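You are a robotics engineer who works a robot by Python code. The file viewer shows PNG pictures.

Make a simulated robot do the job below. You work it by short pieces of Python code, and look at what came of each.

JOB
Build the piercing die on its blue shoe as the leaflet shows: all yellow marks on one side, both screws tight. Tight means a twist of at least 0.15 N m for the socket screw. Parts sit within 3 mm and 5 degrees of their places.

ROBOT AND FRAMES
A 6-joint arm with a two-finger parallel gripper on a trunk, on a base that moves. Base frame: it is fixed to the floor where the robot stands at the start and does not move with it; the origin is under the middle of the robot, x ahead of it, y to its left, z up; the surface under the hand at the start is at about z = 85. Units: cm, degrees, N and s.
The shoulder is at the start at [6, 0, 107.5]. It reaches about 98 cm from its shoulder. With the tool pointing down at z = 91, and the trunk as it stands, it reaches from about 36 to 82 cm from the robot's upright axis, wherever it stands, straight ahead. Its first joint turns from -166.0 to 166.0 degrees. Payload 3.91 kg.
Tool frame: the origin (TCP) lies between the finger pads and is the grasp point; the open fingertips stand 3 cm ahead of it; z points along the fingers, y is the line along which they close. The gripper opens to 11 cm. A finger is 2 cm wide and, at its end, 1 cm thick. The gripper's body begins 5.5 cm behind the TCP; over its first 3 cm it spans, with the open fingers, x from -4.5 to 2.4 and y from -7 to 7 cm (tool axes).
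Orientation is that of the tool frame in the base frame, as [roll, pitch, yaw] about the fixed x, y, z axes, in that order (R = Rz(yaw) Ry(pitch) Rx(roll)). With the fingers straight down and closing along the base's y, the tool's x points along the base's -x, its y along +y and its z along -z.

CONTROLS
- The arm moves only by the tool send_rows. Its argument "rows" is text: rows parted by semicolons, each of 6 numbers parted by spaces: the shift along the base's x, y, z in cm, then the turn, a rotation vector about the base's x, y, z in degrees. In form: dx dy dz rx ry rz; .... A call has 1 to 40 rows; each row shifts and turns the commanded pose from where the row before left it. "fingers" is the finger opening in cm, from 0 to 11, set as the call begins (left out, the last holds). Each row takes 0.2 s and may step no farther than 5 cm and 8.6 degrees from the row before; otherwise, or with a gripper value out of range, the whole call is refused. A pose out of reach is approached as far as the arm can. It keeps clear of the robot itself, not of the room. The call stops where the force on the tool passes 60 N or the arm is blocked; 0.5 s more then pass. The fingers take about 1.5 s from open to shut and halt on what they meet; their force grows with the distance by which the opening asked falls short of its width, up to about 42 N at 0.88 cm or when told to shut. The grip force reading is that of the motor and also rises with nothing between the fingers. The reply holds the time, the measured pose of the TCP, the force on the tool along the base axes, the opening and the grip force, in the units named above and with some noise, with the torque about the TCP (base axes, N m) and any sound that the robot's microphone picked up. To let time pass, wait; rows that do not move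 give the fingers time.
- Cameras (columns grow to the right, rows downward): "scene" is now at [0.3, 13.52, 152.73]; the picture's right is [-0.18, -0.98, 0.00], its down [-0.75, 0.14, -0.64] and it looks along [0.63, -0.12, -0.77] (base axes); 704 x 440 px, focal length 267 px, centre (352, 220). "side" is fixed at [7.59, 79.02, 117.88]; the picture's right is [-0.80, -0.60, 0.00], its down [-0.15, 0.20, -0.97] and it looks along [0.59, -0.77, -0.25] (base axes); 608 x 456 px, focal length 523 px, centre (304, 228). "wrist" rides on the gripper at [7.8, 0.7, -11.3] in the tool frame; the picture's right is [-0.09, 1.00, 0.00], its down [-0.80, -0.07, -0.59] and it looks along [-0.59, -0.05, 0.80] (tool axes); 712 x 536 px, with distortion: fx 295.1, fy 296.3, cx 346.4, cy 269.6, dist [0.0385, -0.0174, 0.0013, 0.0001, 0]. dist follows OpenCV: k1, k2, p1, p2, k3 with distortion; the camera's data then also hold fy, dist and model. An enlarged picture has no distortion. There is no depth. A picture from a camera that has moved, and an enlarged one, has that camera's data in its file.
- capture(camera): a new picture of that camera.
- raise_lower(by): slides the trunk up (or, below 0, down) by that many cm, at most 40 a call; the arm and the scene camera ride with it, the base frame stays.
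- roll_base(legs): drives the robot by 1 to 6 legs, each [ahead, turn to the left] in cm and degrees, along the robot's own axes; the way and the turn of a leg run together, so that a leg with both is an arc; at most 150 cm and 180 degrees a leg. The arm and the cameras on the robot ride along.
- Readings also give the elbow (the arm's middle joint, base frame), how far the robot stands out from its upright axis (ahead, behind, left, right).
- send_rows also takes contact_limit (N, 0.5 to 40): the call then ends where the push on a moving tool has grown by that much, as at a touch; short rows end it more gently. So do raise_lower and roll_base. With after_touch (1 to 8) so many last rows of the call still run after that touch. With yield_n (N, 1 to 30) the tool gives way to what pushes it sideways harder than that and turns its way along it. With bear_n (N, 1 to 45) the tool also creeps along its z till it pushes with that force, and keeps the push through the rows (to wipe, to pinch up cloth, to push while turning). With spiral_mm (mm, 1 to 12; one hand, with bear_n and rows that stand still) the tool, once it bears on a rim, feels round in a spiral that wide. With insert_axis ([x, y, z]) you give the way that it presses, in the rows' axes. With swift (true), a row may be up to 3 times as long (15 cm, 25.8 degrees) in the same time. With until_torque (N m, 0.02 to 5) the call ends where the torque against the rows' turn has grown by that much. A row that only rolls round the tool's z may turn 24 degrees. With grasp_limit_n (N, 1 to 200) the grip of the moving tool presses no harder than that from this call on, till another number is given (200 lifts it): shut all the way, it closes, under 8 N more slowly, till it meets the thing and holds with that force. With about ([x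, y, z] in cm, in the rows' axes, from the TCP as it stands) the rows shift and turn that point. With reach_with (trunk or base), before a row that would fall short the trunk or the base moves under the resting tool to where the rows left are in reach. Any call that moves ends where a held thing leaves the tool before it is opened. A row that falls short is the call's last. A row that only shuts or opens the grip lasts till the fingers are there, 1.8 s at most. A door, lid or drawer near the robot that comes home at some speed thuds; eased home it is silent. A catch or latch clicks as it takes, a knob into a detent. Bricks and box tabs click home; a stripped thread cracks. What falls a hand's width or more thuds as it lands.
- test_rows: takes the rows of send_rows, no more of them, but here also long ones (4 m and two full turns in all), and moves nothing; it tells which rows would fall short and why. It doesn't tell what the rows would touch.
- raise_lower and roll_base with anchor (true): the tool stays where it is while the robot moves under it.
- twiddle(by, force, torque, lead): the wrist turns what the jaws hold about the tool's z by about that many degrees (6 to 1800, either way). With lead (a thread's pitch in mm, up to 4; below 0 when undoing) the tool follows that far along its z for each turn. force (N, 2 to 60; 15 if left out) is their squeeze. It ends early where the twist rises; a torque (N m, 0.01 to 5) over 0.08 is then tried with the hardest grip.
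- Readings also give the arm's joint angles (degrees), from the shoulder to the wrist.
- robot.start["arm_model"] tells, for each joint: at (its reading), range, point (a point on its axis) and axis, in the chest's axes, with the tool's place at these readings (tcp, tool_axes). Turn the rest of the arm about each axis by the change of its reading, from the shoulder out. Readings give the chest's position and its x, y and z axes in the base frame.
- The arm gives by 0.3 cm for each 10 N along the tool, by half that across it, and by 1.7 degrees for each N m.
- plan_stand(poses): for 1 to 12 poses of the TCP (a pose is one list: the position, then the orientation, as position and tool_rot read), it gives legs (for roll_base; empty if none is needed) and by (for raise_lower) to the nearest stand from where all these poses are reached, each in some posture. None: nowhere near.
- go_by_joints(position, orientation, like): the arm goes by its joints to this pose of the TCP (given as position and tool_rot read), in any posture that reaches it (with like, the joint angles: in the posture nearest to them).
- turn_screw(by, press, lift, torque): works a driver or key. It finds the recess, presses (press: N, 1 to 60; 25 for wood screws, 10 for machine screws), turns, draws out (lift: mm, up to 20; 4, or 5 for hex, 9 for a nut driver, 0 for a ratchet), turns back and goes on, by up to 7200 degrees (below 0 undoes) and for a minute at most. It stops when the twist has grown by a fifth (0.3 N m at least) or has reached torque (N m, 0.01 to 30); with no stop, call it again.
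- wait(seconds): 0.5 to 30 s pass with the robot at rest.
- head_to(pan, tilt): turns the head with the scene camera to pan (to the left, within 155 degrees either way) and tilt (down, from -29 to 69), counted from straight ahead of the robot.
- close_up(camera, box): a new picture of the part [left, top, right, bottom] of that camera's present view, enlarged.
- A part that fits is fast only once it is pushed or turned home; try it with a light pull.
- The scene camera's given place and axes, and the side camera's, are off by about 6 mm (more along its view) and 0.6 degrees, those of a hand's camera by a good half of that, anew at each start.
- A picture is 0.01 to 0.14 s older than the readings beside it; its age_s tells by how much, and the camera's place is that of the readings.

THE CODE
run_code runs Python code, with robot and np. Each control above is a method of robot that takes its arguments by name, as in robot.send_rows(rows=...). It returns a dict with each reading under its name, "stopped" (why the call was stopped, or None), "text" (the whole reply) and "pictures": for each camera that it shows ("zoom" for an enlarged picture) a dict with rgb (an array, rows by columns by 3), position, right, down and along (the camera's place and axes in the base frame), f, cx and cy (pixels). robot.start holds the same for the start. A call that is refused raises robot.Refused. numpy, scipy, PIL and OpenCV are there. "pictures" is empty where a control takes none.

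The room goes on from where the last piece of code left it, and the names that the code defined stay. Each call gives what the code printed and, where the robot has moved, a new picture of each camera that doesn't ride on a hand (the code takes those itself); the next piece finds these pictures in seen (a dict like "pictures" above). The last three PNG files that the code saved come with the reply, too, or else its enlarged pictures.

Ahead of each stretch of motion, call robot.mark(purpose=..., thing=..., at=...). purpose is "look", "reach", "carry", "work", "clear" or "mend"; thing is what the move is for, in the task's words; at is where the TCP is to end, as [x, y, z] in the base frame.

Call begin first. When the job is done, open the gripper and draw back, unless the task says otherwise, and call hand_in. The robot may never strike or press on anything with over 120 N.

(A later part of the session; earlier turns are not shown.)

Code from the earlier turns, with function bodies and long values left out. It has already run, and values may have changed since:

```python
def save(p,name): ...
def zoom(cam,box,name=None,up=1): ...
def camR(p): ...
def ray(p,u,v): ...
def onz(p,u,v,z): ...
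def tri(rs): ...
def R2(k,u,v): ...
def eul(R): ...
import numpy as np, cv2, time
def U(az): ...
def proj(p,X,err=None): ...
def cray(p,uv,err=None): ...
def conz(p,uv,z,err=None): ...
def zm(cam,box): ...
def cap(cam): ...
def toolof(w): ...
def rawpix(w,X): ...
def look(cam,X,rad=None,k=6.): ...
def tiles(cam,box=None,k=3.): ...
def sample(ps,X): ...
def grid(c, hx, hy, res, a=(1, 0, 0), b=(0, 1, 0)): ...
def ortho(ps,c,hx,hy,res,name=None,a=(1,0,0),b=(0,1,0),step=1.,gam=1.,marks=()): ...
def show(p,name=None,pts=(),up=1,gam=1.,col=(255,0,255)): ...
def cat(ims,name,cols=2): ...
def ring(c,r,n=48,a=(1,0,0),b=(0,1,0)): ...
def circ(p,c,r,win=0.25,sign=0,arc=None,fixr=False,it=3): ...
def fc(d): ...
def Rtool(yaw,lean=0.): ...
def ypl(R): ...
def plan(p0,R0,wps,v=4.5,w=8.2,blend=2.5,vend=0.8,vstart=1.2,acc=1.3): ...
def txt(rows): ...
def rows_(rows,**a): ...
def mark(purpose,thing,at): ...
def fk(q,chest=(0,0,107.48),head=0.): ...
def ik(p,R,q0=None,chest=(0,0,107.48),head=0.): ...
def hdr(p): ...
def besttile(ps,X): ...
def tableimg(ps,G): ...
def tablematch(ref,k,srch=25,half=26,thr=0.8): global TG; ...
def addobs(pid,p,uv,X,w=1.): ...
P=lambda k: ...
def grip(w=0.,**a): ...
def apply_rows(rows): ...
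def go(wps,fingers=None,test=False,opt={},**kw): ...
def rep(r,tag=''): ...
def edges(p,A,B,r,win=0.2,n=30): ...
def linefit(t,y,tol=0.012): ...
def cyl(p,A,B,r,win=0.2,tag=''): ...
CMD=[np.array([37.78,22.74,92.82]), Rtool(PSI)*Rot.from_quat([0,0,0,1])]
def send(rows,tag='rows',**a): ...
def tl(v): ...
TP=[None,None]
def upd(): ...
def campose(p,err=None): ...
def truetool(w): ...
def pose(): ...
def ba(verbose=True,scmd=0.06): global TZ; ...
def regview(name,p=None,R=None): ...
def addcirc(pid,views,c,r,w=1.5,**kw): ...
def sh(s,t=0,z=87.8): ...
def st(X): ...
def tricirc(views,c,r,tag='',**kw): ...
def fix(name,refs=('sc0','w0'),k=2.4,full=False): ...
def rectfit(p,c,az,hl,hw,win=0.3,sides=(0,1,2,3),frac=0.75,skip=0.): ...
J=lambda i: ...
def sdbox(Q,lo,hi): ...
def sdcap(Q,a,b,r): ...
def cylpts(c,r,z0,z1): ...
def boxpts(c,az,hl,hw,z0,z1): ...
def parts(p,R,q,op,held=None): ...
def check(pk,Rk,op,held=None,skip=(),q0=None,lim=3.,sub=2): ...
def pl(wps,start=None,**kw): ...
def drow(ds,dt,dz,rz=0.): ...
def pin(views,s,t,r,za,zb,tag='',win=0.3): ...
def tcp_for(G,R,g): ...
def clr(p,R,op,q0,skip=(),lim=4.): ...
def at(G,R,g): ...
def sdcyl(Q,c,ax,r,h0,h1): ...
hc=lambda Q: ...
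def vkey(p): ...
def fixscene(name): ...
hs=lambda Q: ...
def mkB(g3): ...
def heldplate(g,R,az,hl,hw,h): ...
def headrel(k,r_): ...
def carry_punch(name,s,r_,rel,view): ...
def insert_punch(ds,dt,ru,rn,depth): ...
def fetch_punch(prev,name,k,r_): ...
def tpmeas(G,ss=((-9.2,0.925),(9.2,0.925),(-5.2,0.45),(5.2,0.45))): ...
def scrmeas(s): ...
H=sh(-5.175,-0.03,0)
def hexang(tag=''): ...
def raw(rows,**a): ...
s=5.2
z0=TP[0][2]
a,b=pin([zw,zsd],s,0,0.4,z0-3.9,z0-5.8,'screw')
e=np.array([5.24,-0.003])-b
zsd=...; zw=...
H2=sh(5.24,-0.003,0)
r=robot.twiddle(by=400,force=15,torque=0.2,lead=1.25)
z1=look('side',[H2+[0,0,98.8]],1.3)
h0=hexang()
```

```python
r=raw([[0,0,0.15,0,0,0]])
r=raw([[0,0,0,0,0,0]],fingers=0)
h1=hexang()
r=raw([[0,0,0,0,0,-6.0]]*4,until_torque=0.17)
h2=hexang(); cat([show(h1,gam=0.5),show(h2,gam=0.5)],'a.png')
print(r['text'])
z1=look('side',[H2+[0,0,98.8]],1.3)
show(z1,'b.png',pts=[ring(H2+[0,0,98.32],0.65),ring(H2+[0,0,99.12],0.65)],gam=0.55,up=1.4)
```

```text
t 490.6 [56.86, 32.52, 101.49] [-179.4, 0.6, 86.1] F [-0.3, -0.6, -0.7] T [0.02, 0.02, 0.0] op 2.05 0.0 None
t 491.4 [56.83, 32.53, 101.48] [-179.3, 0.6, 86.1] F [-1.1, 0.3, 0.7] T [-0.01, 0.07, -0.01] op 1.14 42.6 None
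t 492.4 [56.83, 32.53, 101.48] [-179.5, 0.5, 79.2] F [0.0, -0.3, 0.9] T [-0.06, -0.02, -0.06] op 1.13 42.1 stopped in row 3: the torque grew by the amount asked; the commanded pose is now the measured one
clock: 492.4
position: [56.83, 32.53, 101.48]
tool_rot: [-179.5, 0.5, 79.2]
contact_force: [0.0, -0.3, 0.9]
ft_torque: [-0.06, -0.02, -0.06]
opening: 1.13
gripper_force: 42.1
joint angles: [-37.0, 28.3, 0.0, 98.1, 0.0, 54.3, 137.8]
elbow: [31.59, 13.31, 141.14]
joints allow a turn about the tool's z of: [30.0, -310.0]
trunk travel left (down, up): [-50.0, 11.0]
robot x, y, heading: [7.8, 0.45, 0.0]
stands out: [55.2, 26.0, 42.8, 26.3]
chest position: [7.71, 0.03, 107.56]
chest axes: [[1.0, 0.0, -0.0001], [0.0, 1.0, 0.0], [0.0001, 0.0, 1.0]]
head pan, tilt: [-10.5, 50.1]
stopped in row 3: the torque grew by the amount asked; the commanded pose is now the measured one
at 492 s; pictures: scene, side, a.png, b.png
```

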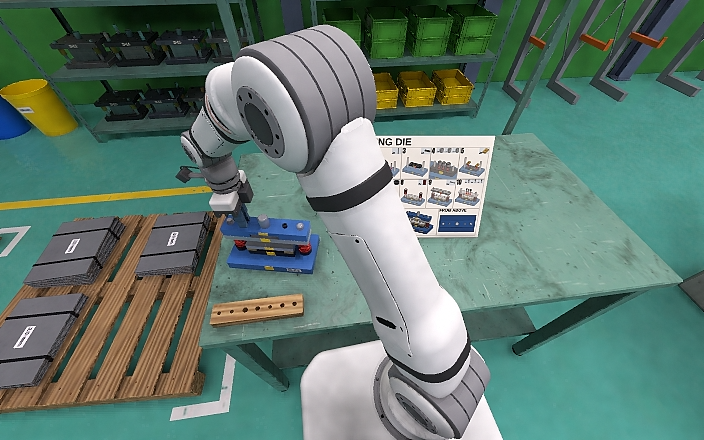

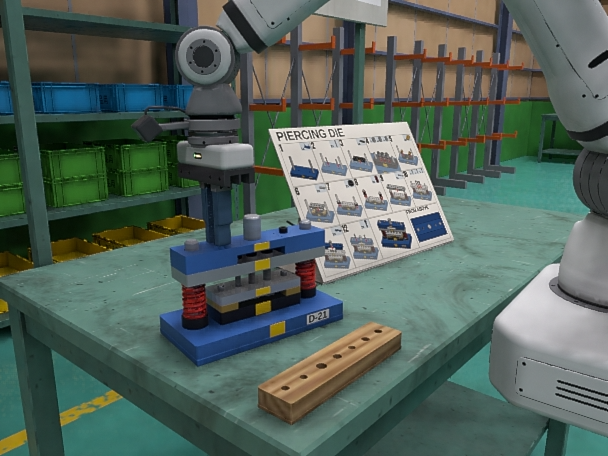

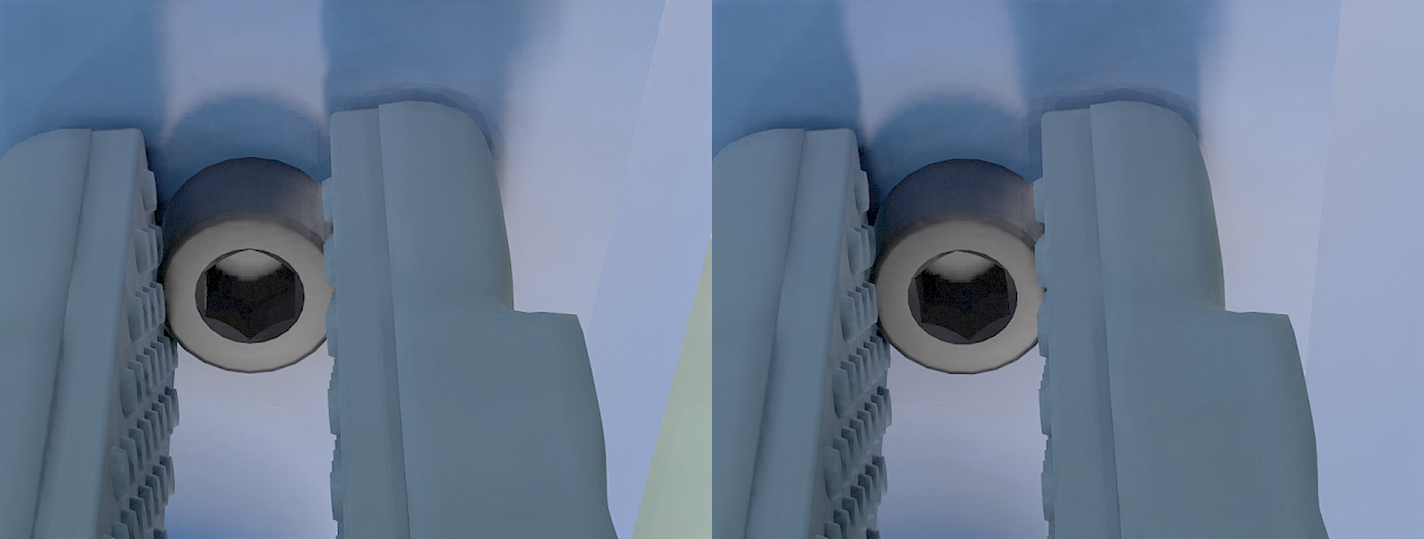

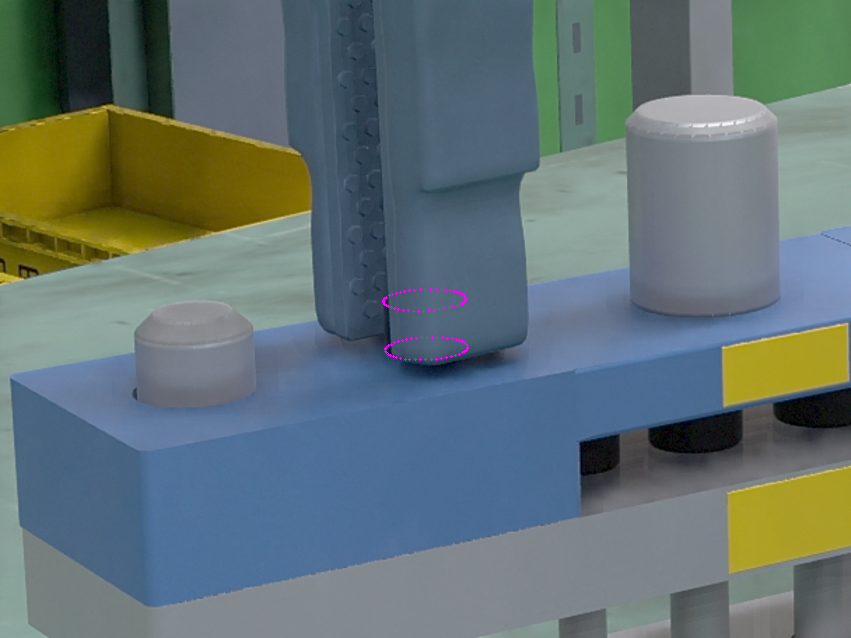

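```python
p_,R_=toolof(cap('wrist')); CMD[0]=np.array(p_); CMD[1]=R_
c=CMD[0].copy(); RF=Rtool(ypl(R_)[0])
END=np.array([44.0,22.0,116.0])
wF=[(c+[0,0,6.0],RF),(END,RF)]
kwF=dict(blend=2.0,vend=0.5,acc=0.9,vstart=0.8)
pk,Rk=pl(wF,**kwF); print(np.round([st(p) for p in pk],2)); check(pk,Rk,7.0)
mark('clear','second socket screw',END)
send([[0,0,0,0,0,0],[0,0,0.1,0,0,0]],fingers=7.0)
go(wF,**kwF)
show(look('side',[sh(13,-5,85),sh(-13,0,101),sh(13,5,101),sh(-13,-5,85)],1.),'a.png',up=1.8,gam=0.8)
show(look('scene',[sh(13,-5,85),sh(-13,0,101),sh(13,5,101),sh(-13,-5,85)],1.),'b.png',up=1.5,gam=0.8)
show(look('wrist',[sh(13,-5,85),sh(-12,0,101),sh(12,2,101),sh(-13,-5,85)],1.),'c.png',up=1.5,gam=0.8)
```

```text
[[  5.39   0.03 101.48]
 [  5.39   0.03 102.28]
 [  5.39   0.03 103.97]
 [  5.27  -0.06 106.55]
 [  3.22  -1.47 108.82]
 [  0.    -3.7  110.81]
 [ -2.99  -5.77 112.66]
 [ -5.33  -7.39 114.1 ]
 [ -7.01  -8.56 115.14]
 [ -8.03  -9.26 115.77]
 [ -8.4   -9.52 116.  ]]
rows 10 ik err 0.00 q min [-37.  -3.   0.  95.   0.  54. 137.] max [-36.  28.   0. 116.   0.  67. 138.] max step [0. 6. 0. 6. 0. 3. 0.]
   [(('finger', 'top'), (0.91, 0.0)), (('finger', 'plate'), (2.7, 0.0))]
rows2 t493.9 p [ 56.89  32.65 101.66] off [-0.08  0.01  0.08] ypl [79.15  0.56 -0.6 ] F [0.2, 0.3, 0.4] T [-0.01, -0.01, -0.02] open 6.97 gf 0.2 stop None []
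go10 t496.4 p [ 43.93  22.04 116.06] off [-0.07  0.04  0.06] ypl [79.22  0.05  0.06] F [0.3, 0.4, -0.3] T [-0.03, 0.03, 0.01] open 6.97 gf 0.0 stop None []
at 496 s; pictures: scene, side, a.png, b.png, c.png
```

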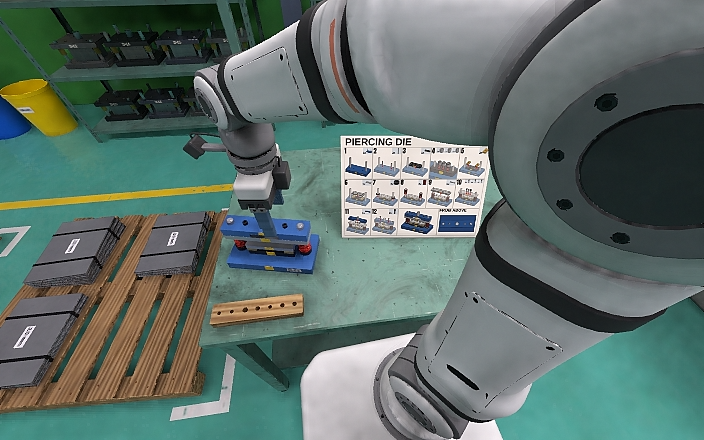

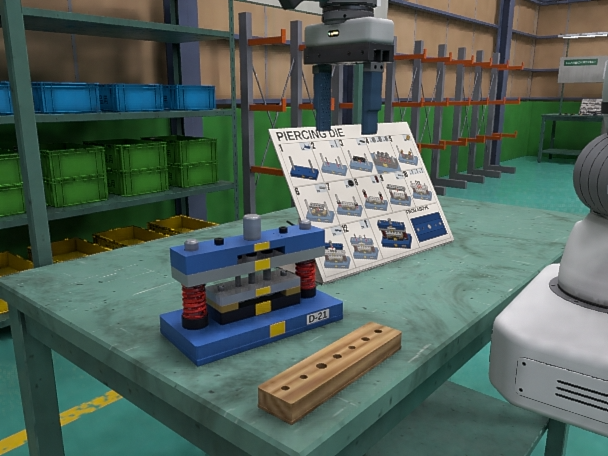

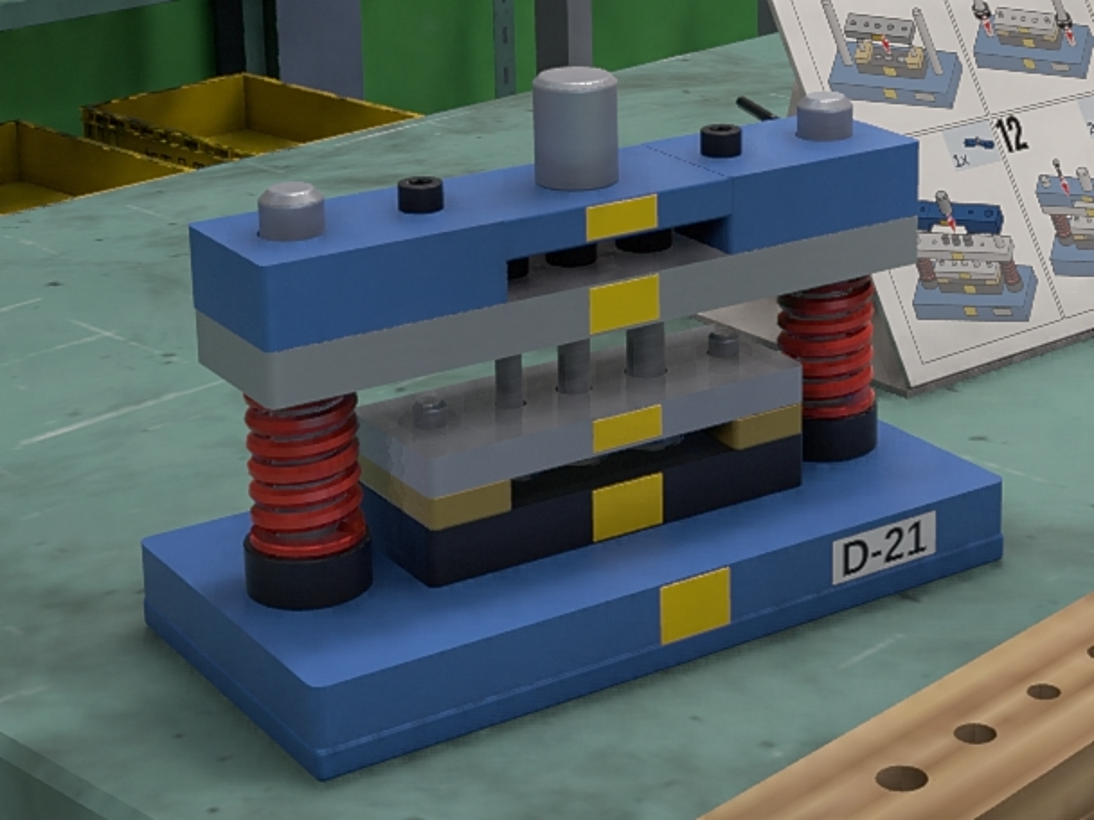

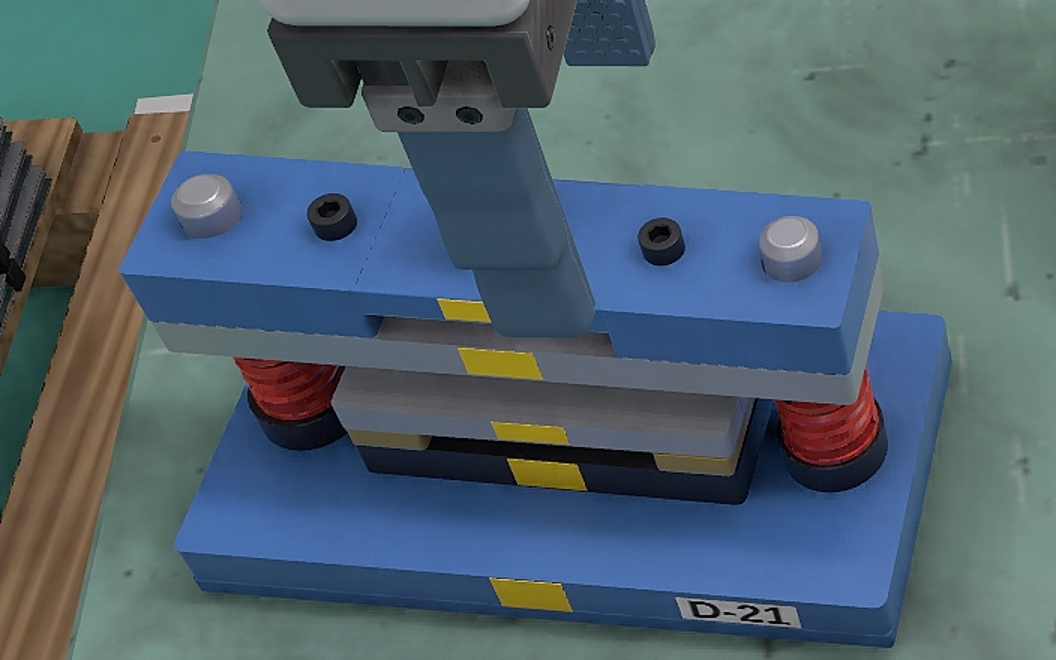

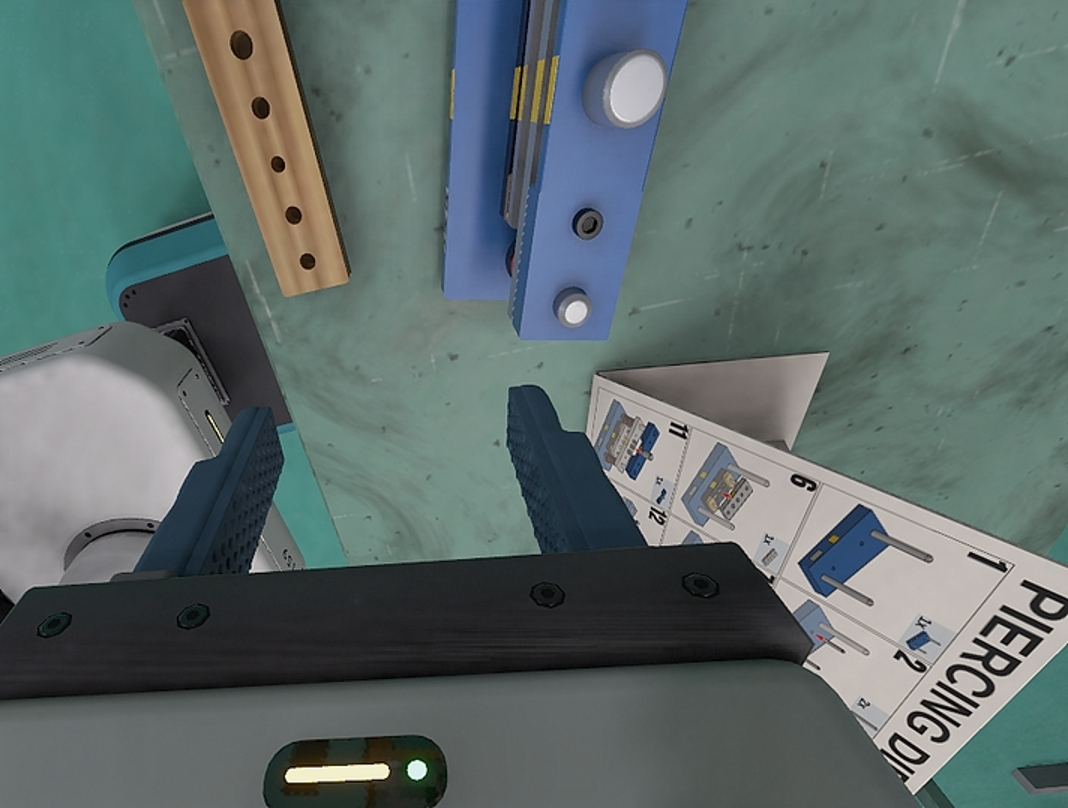

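```python
for Hh in (H,H2):
    c_=Hh+[0,0,99.09]
    tricirc([look('side',[c_],1.5),look('scene',[c_],1.5),look('wrist',[c_],1.5)] if Hh is H else [look('side',[c_],1.5),look('scene',[c_],1.5)],c_,0.63,'head',win=0.2)
ims=[]
for Hh in (H2,H):
    ims.append(show(look('side',[Hh+[0,0,98.7]],1.0),pts=[ring(Hh+[0,0,98.32],0.65)],gam=0.55))
cat(ims,'a.png')
from PIL import Image as Im_
a0=robot.start['pictures']['side']['rgb']; a1=robot.capture(camera='side')['pictures']['side']['rgb']
Im_.fromarray(np.hstack([a0,a1]).astype('uint8')).save('b.png')
```

```text
side [-5.188  0.024 99.09 ] r0.646 n72
    scene [-5.153 -0.003 99.09 ] r0.636 n82
    wrist [-5.192 -0.093 99.09 ] r0.624 n80
head shoe coords [-5.166 -0.061 99.119] [0.032, 0.028, 0.046]
    side [ 5.214  0.042 99.09 ] r0.635 n76
    scene [ 5.259  0.019 99.09 ] r0.641 n76
head shoe coords [ 5.242 -0.002 99.109] [0.006, 0.006]
at 496 s; pictures: a.png, b.png
```

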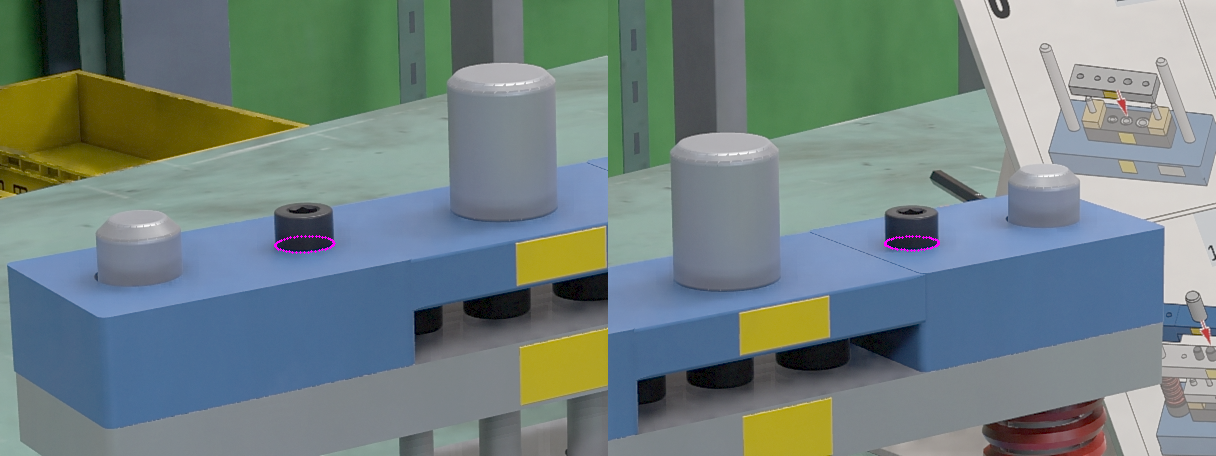

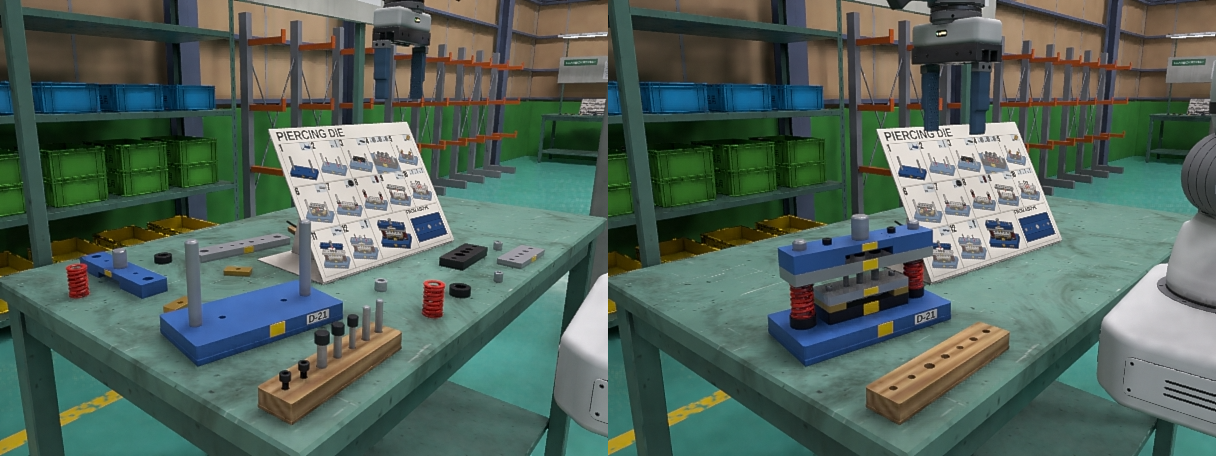

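Request:
hand_in()

```text
Handed in.
```

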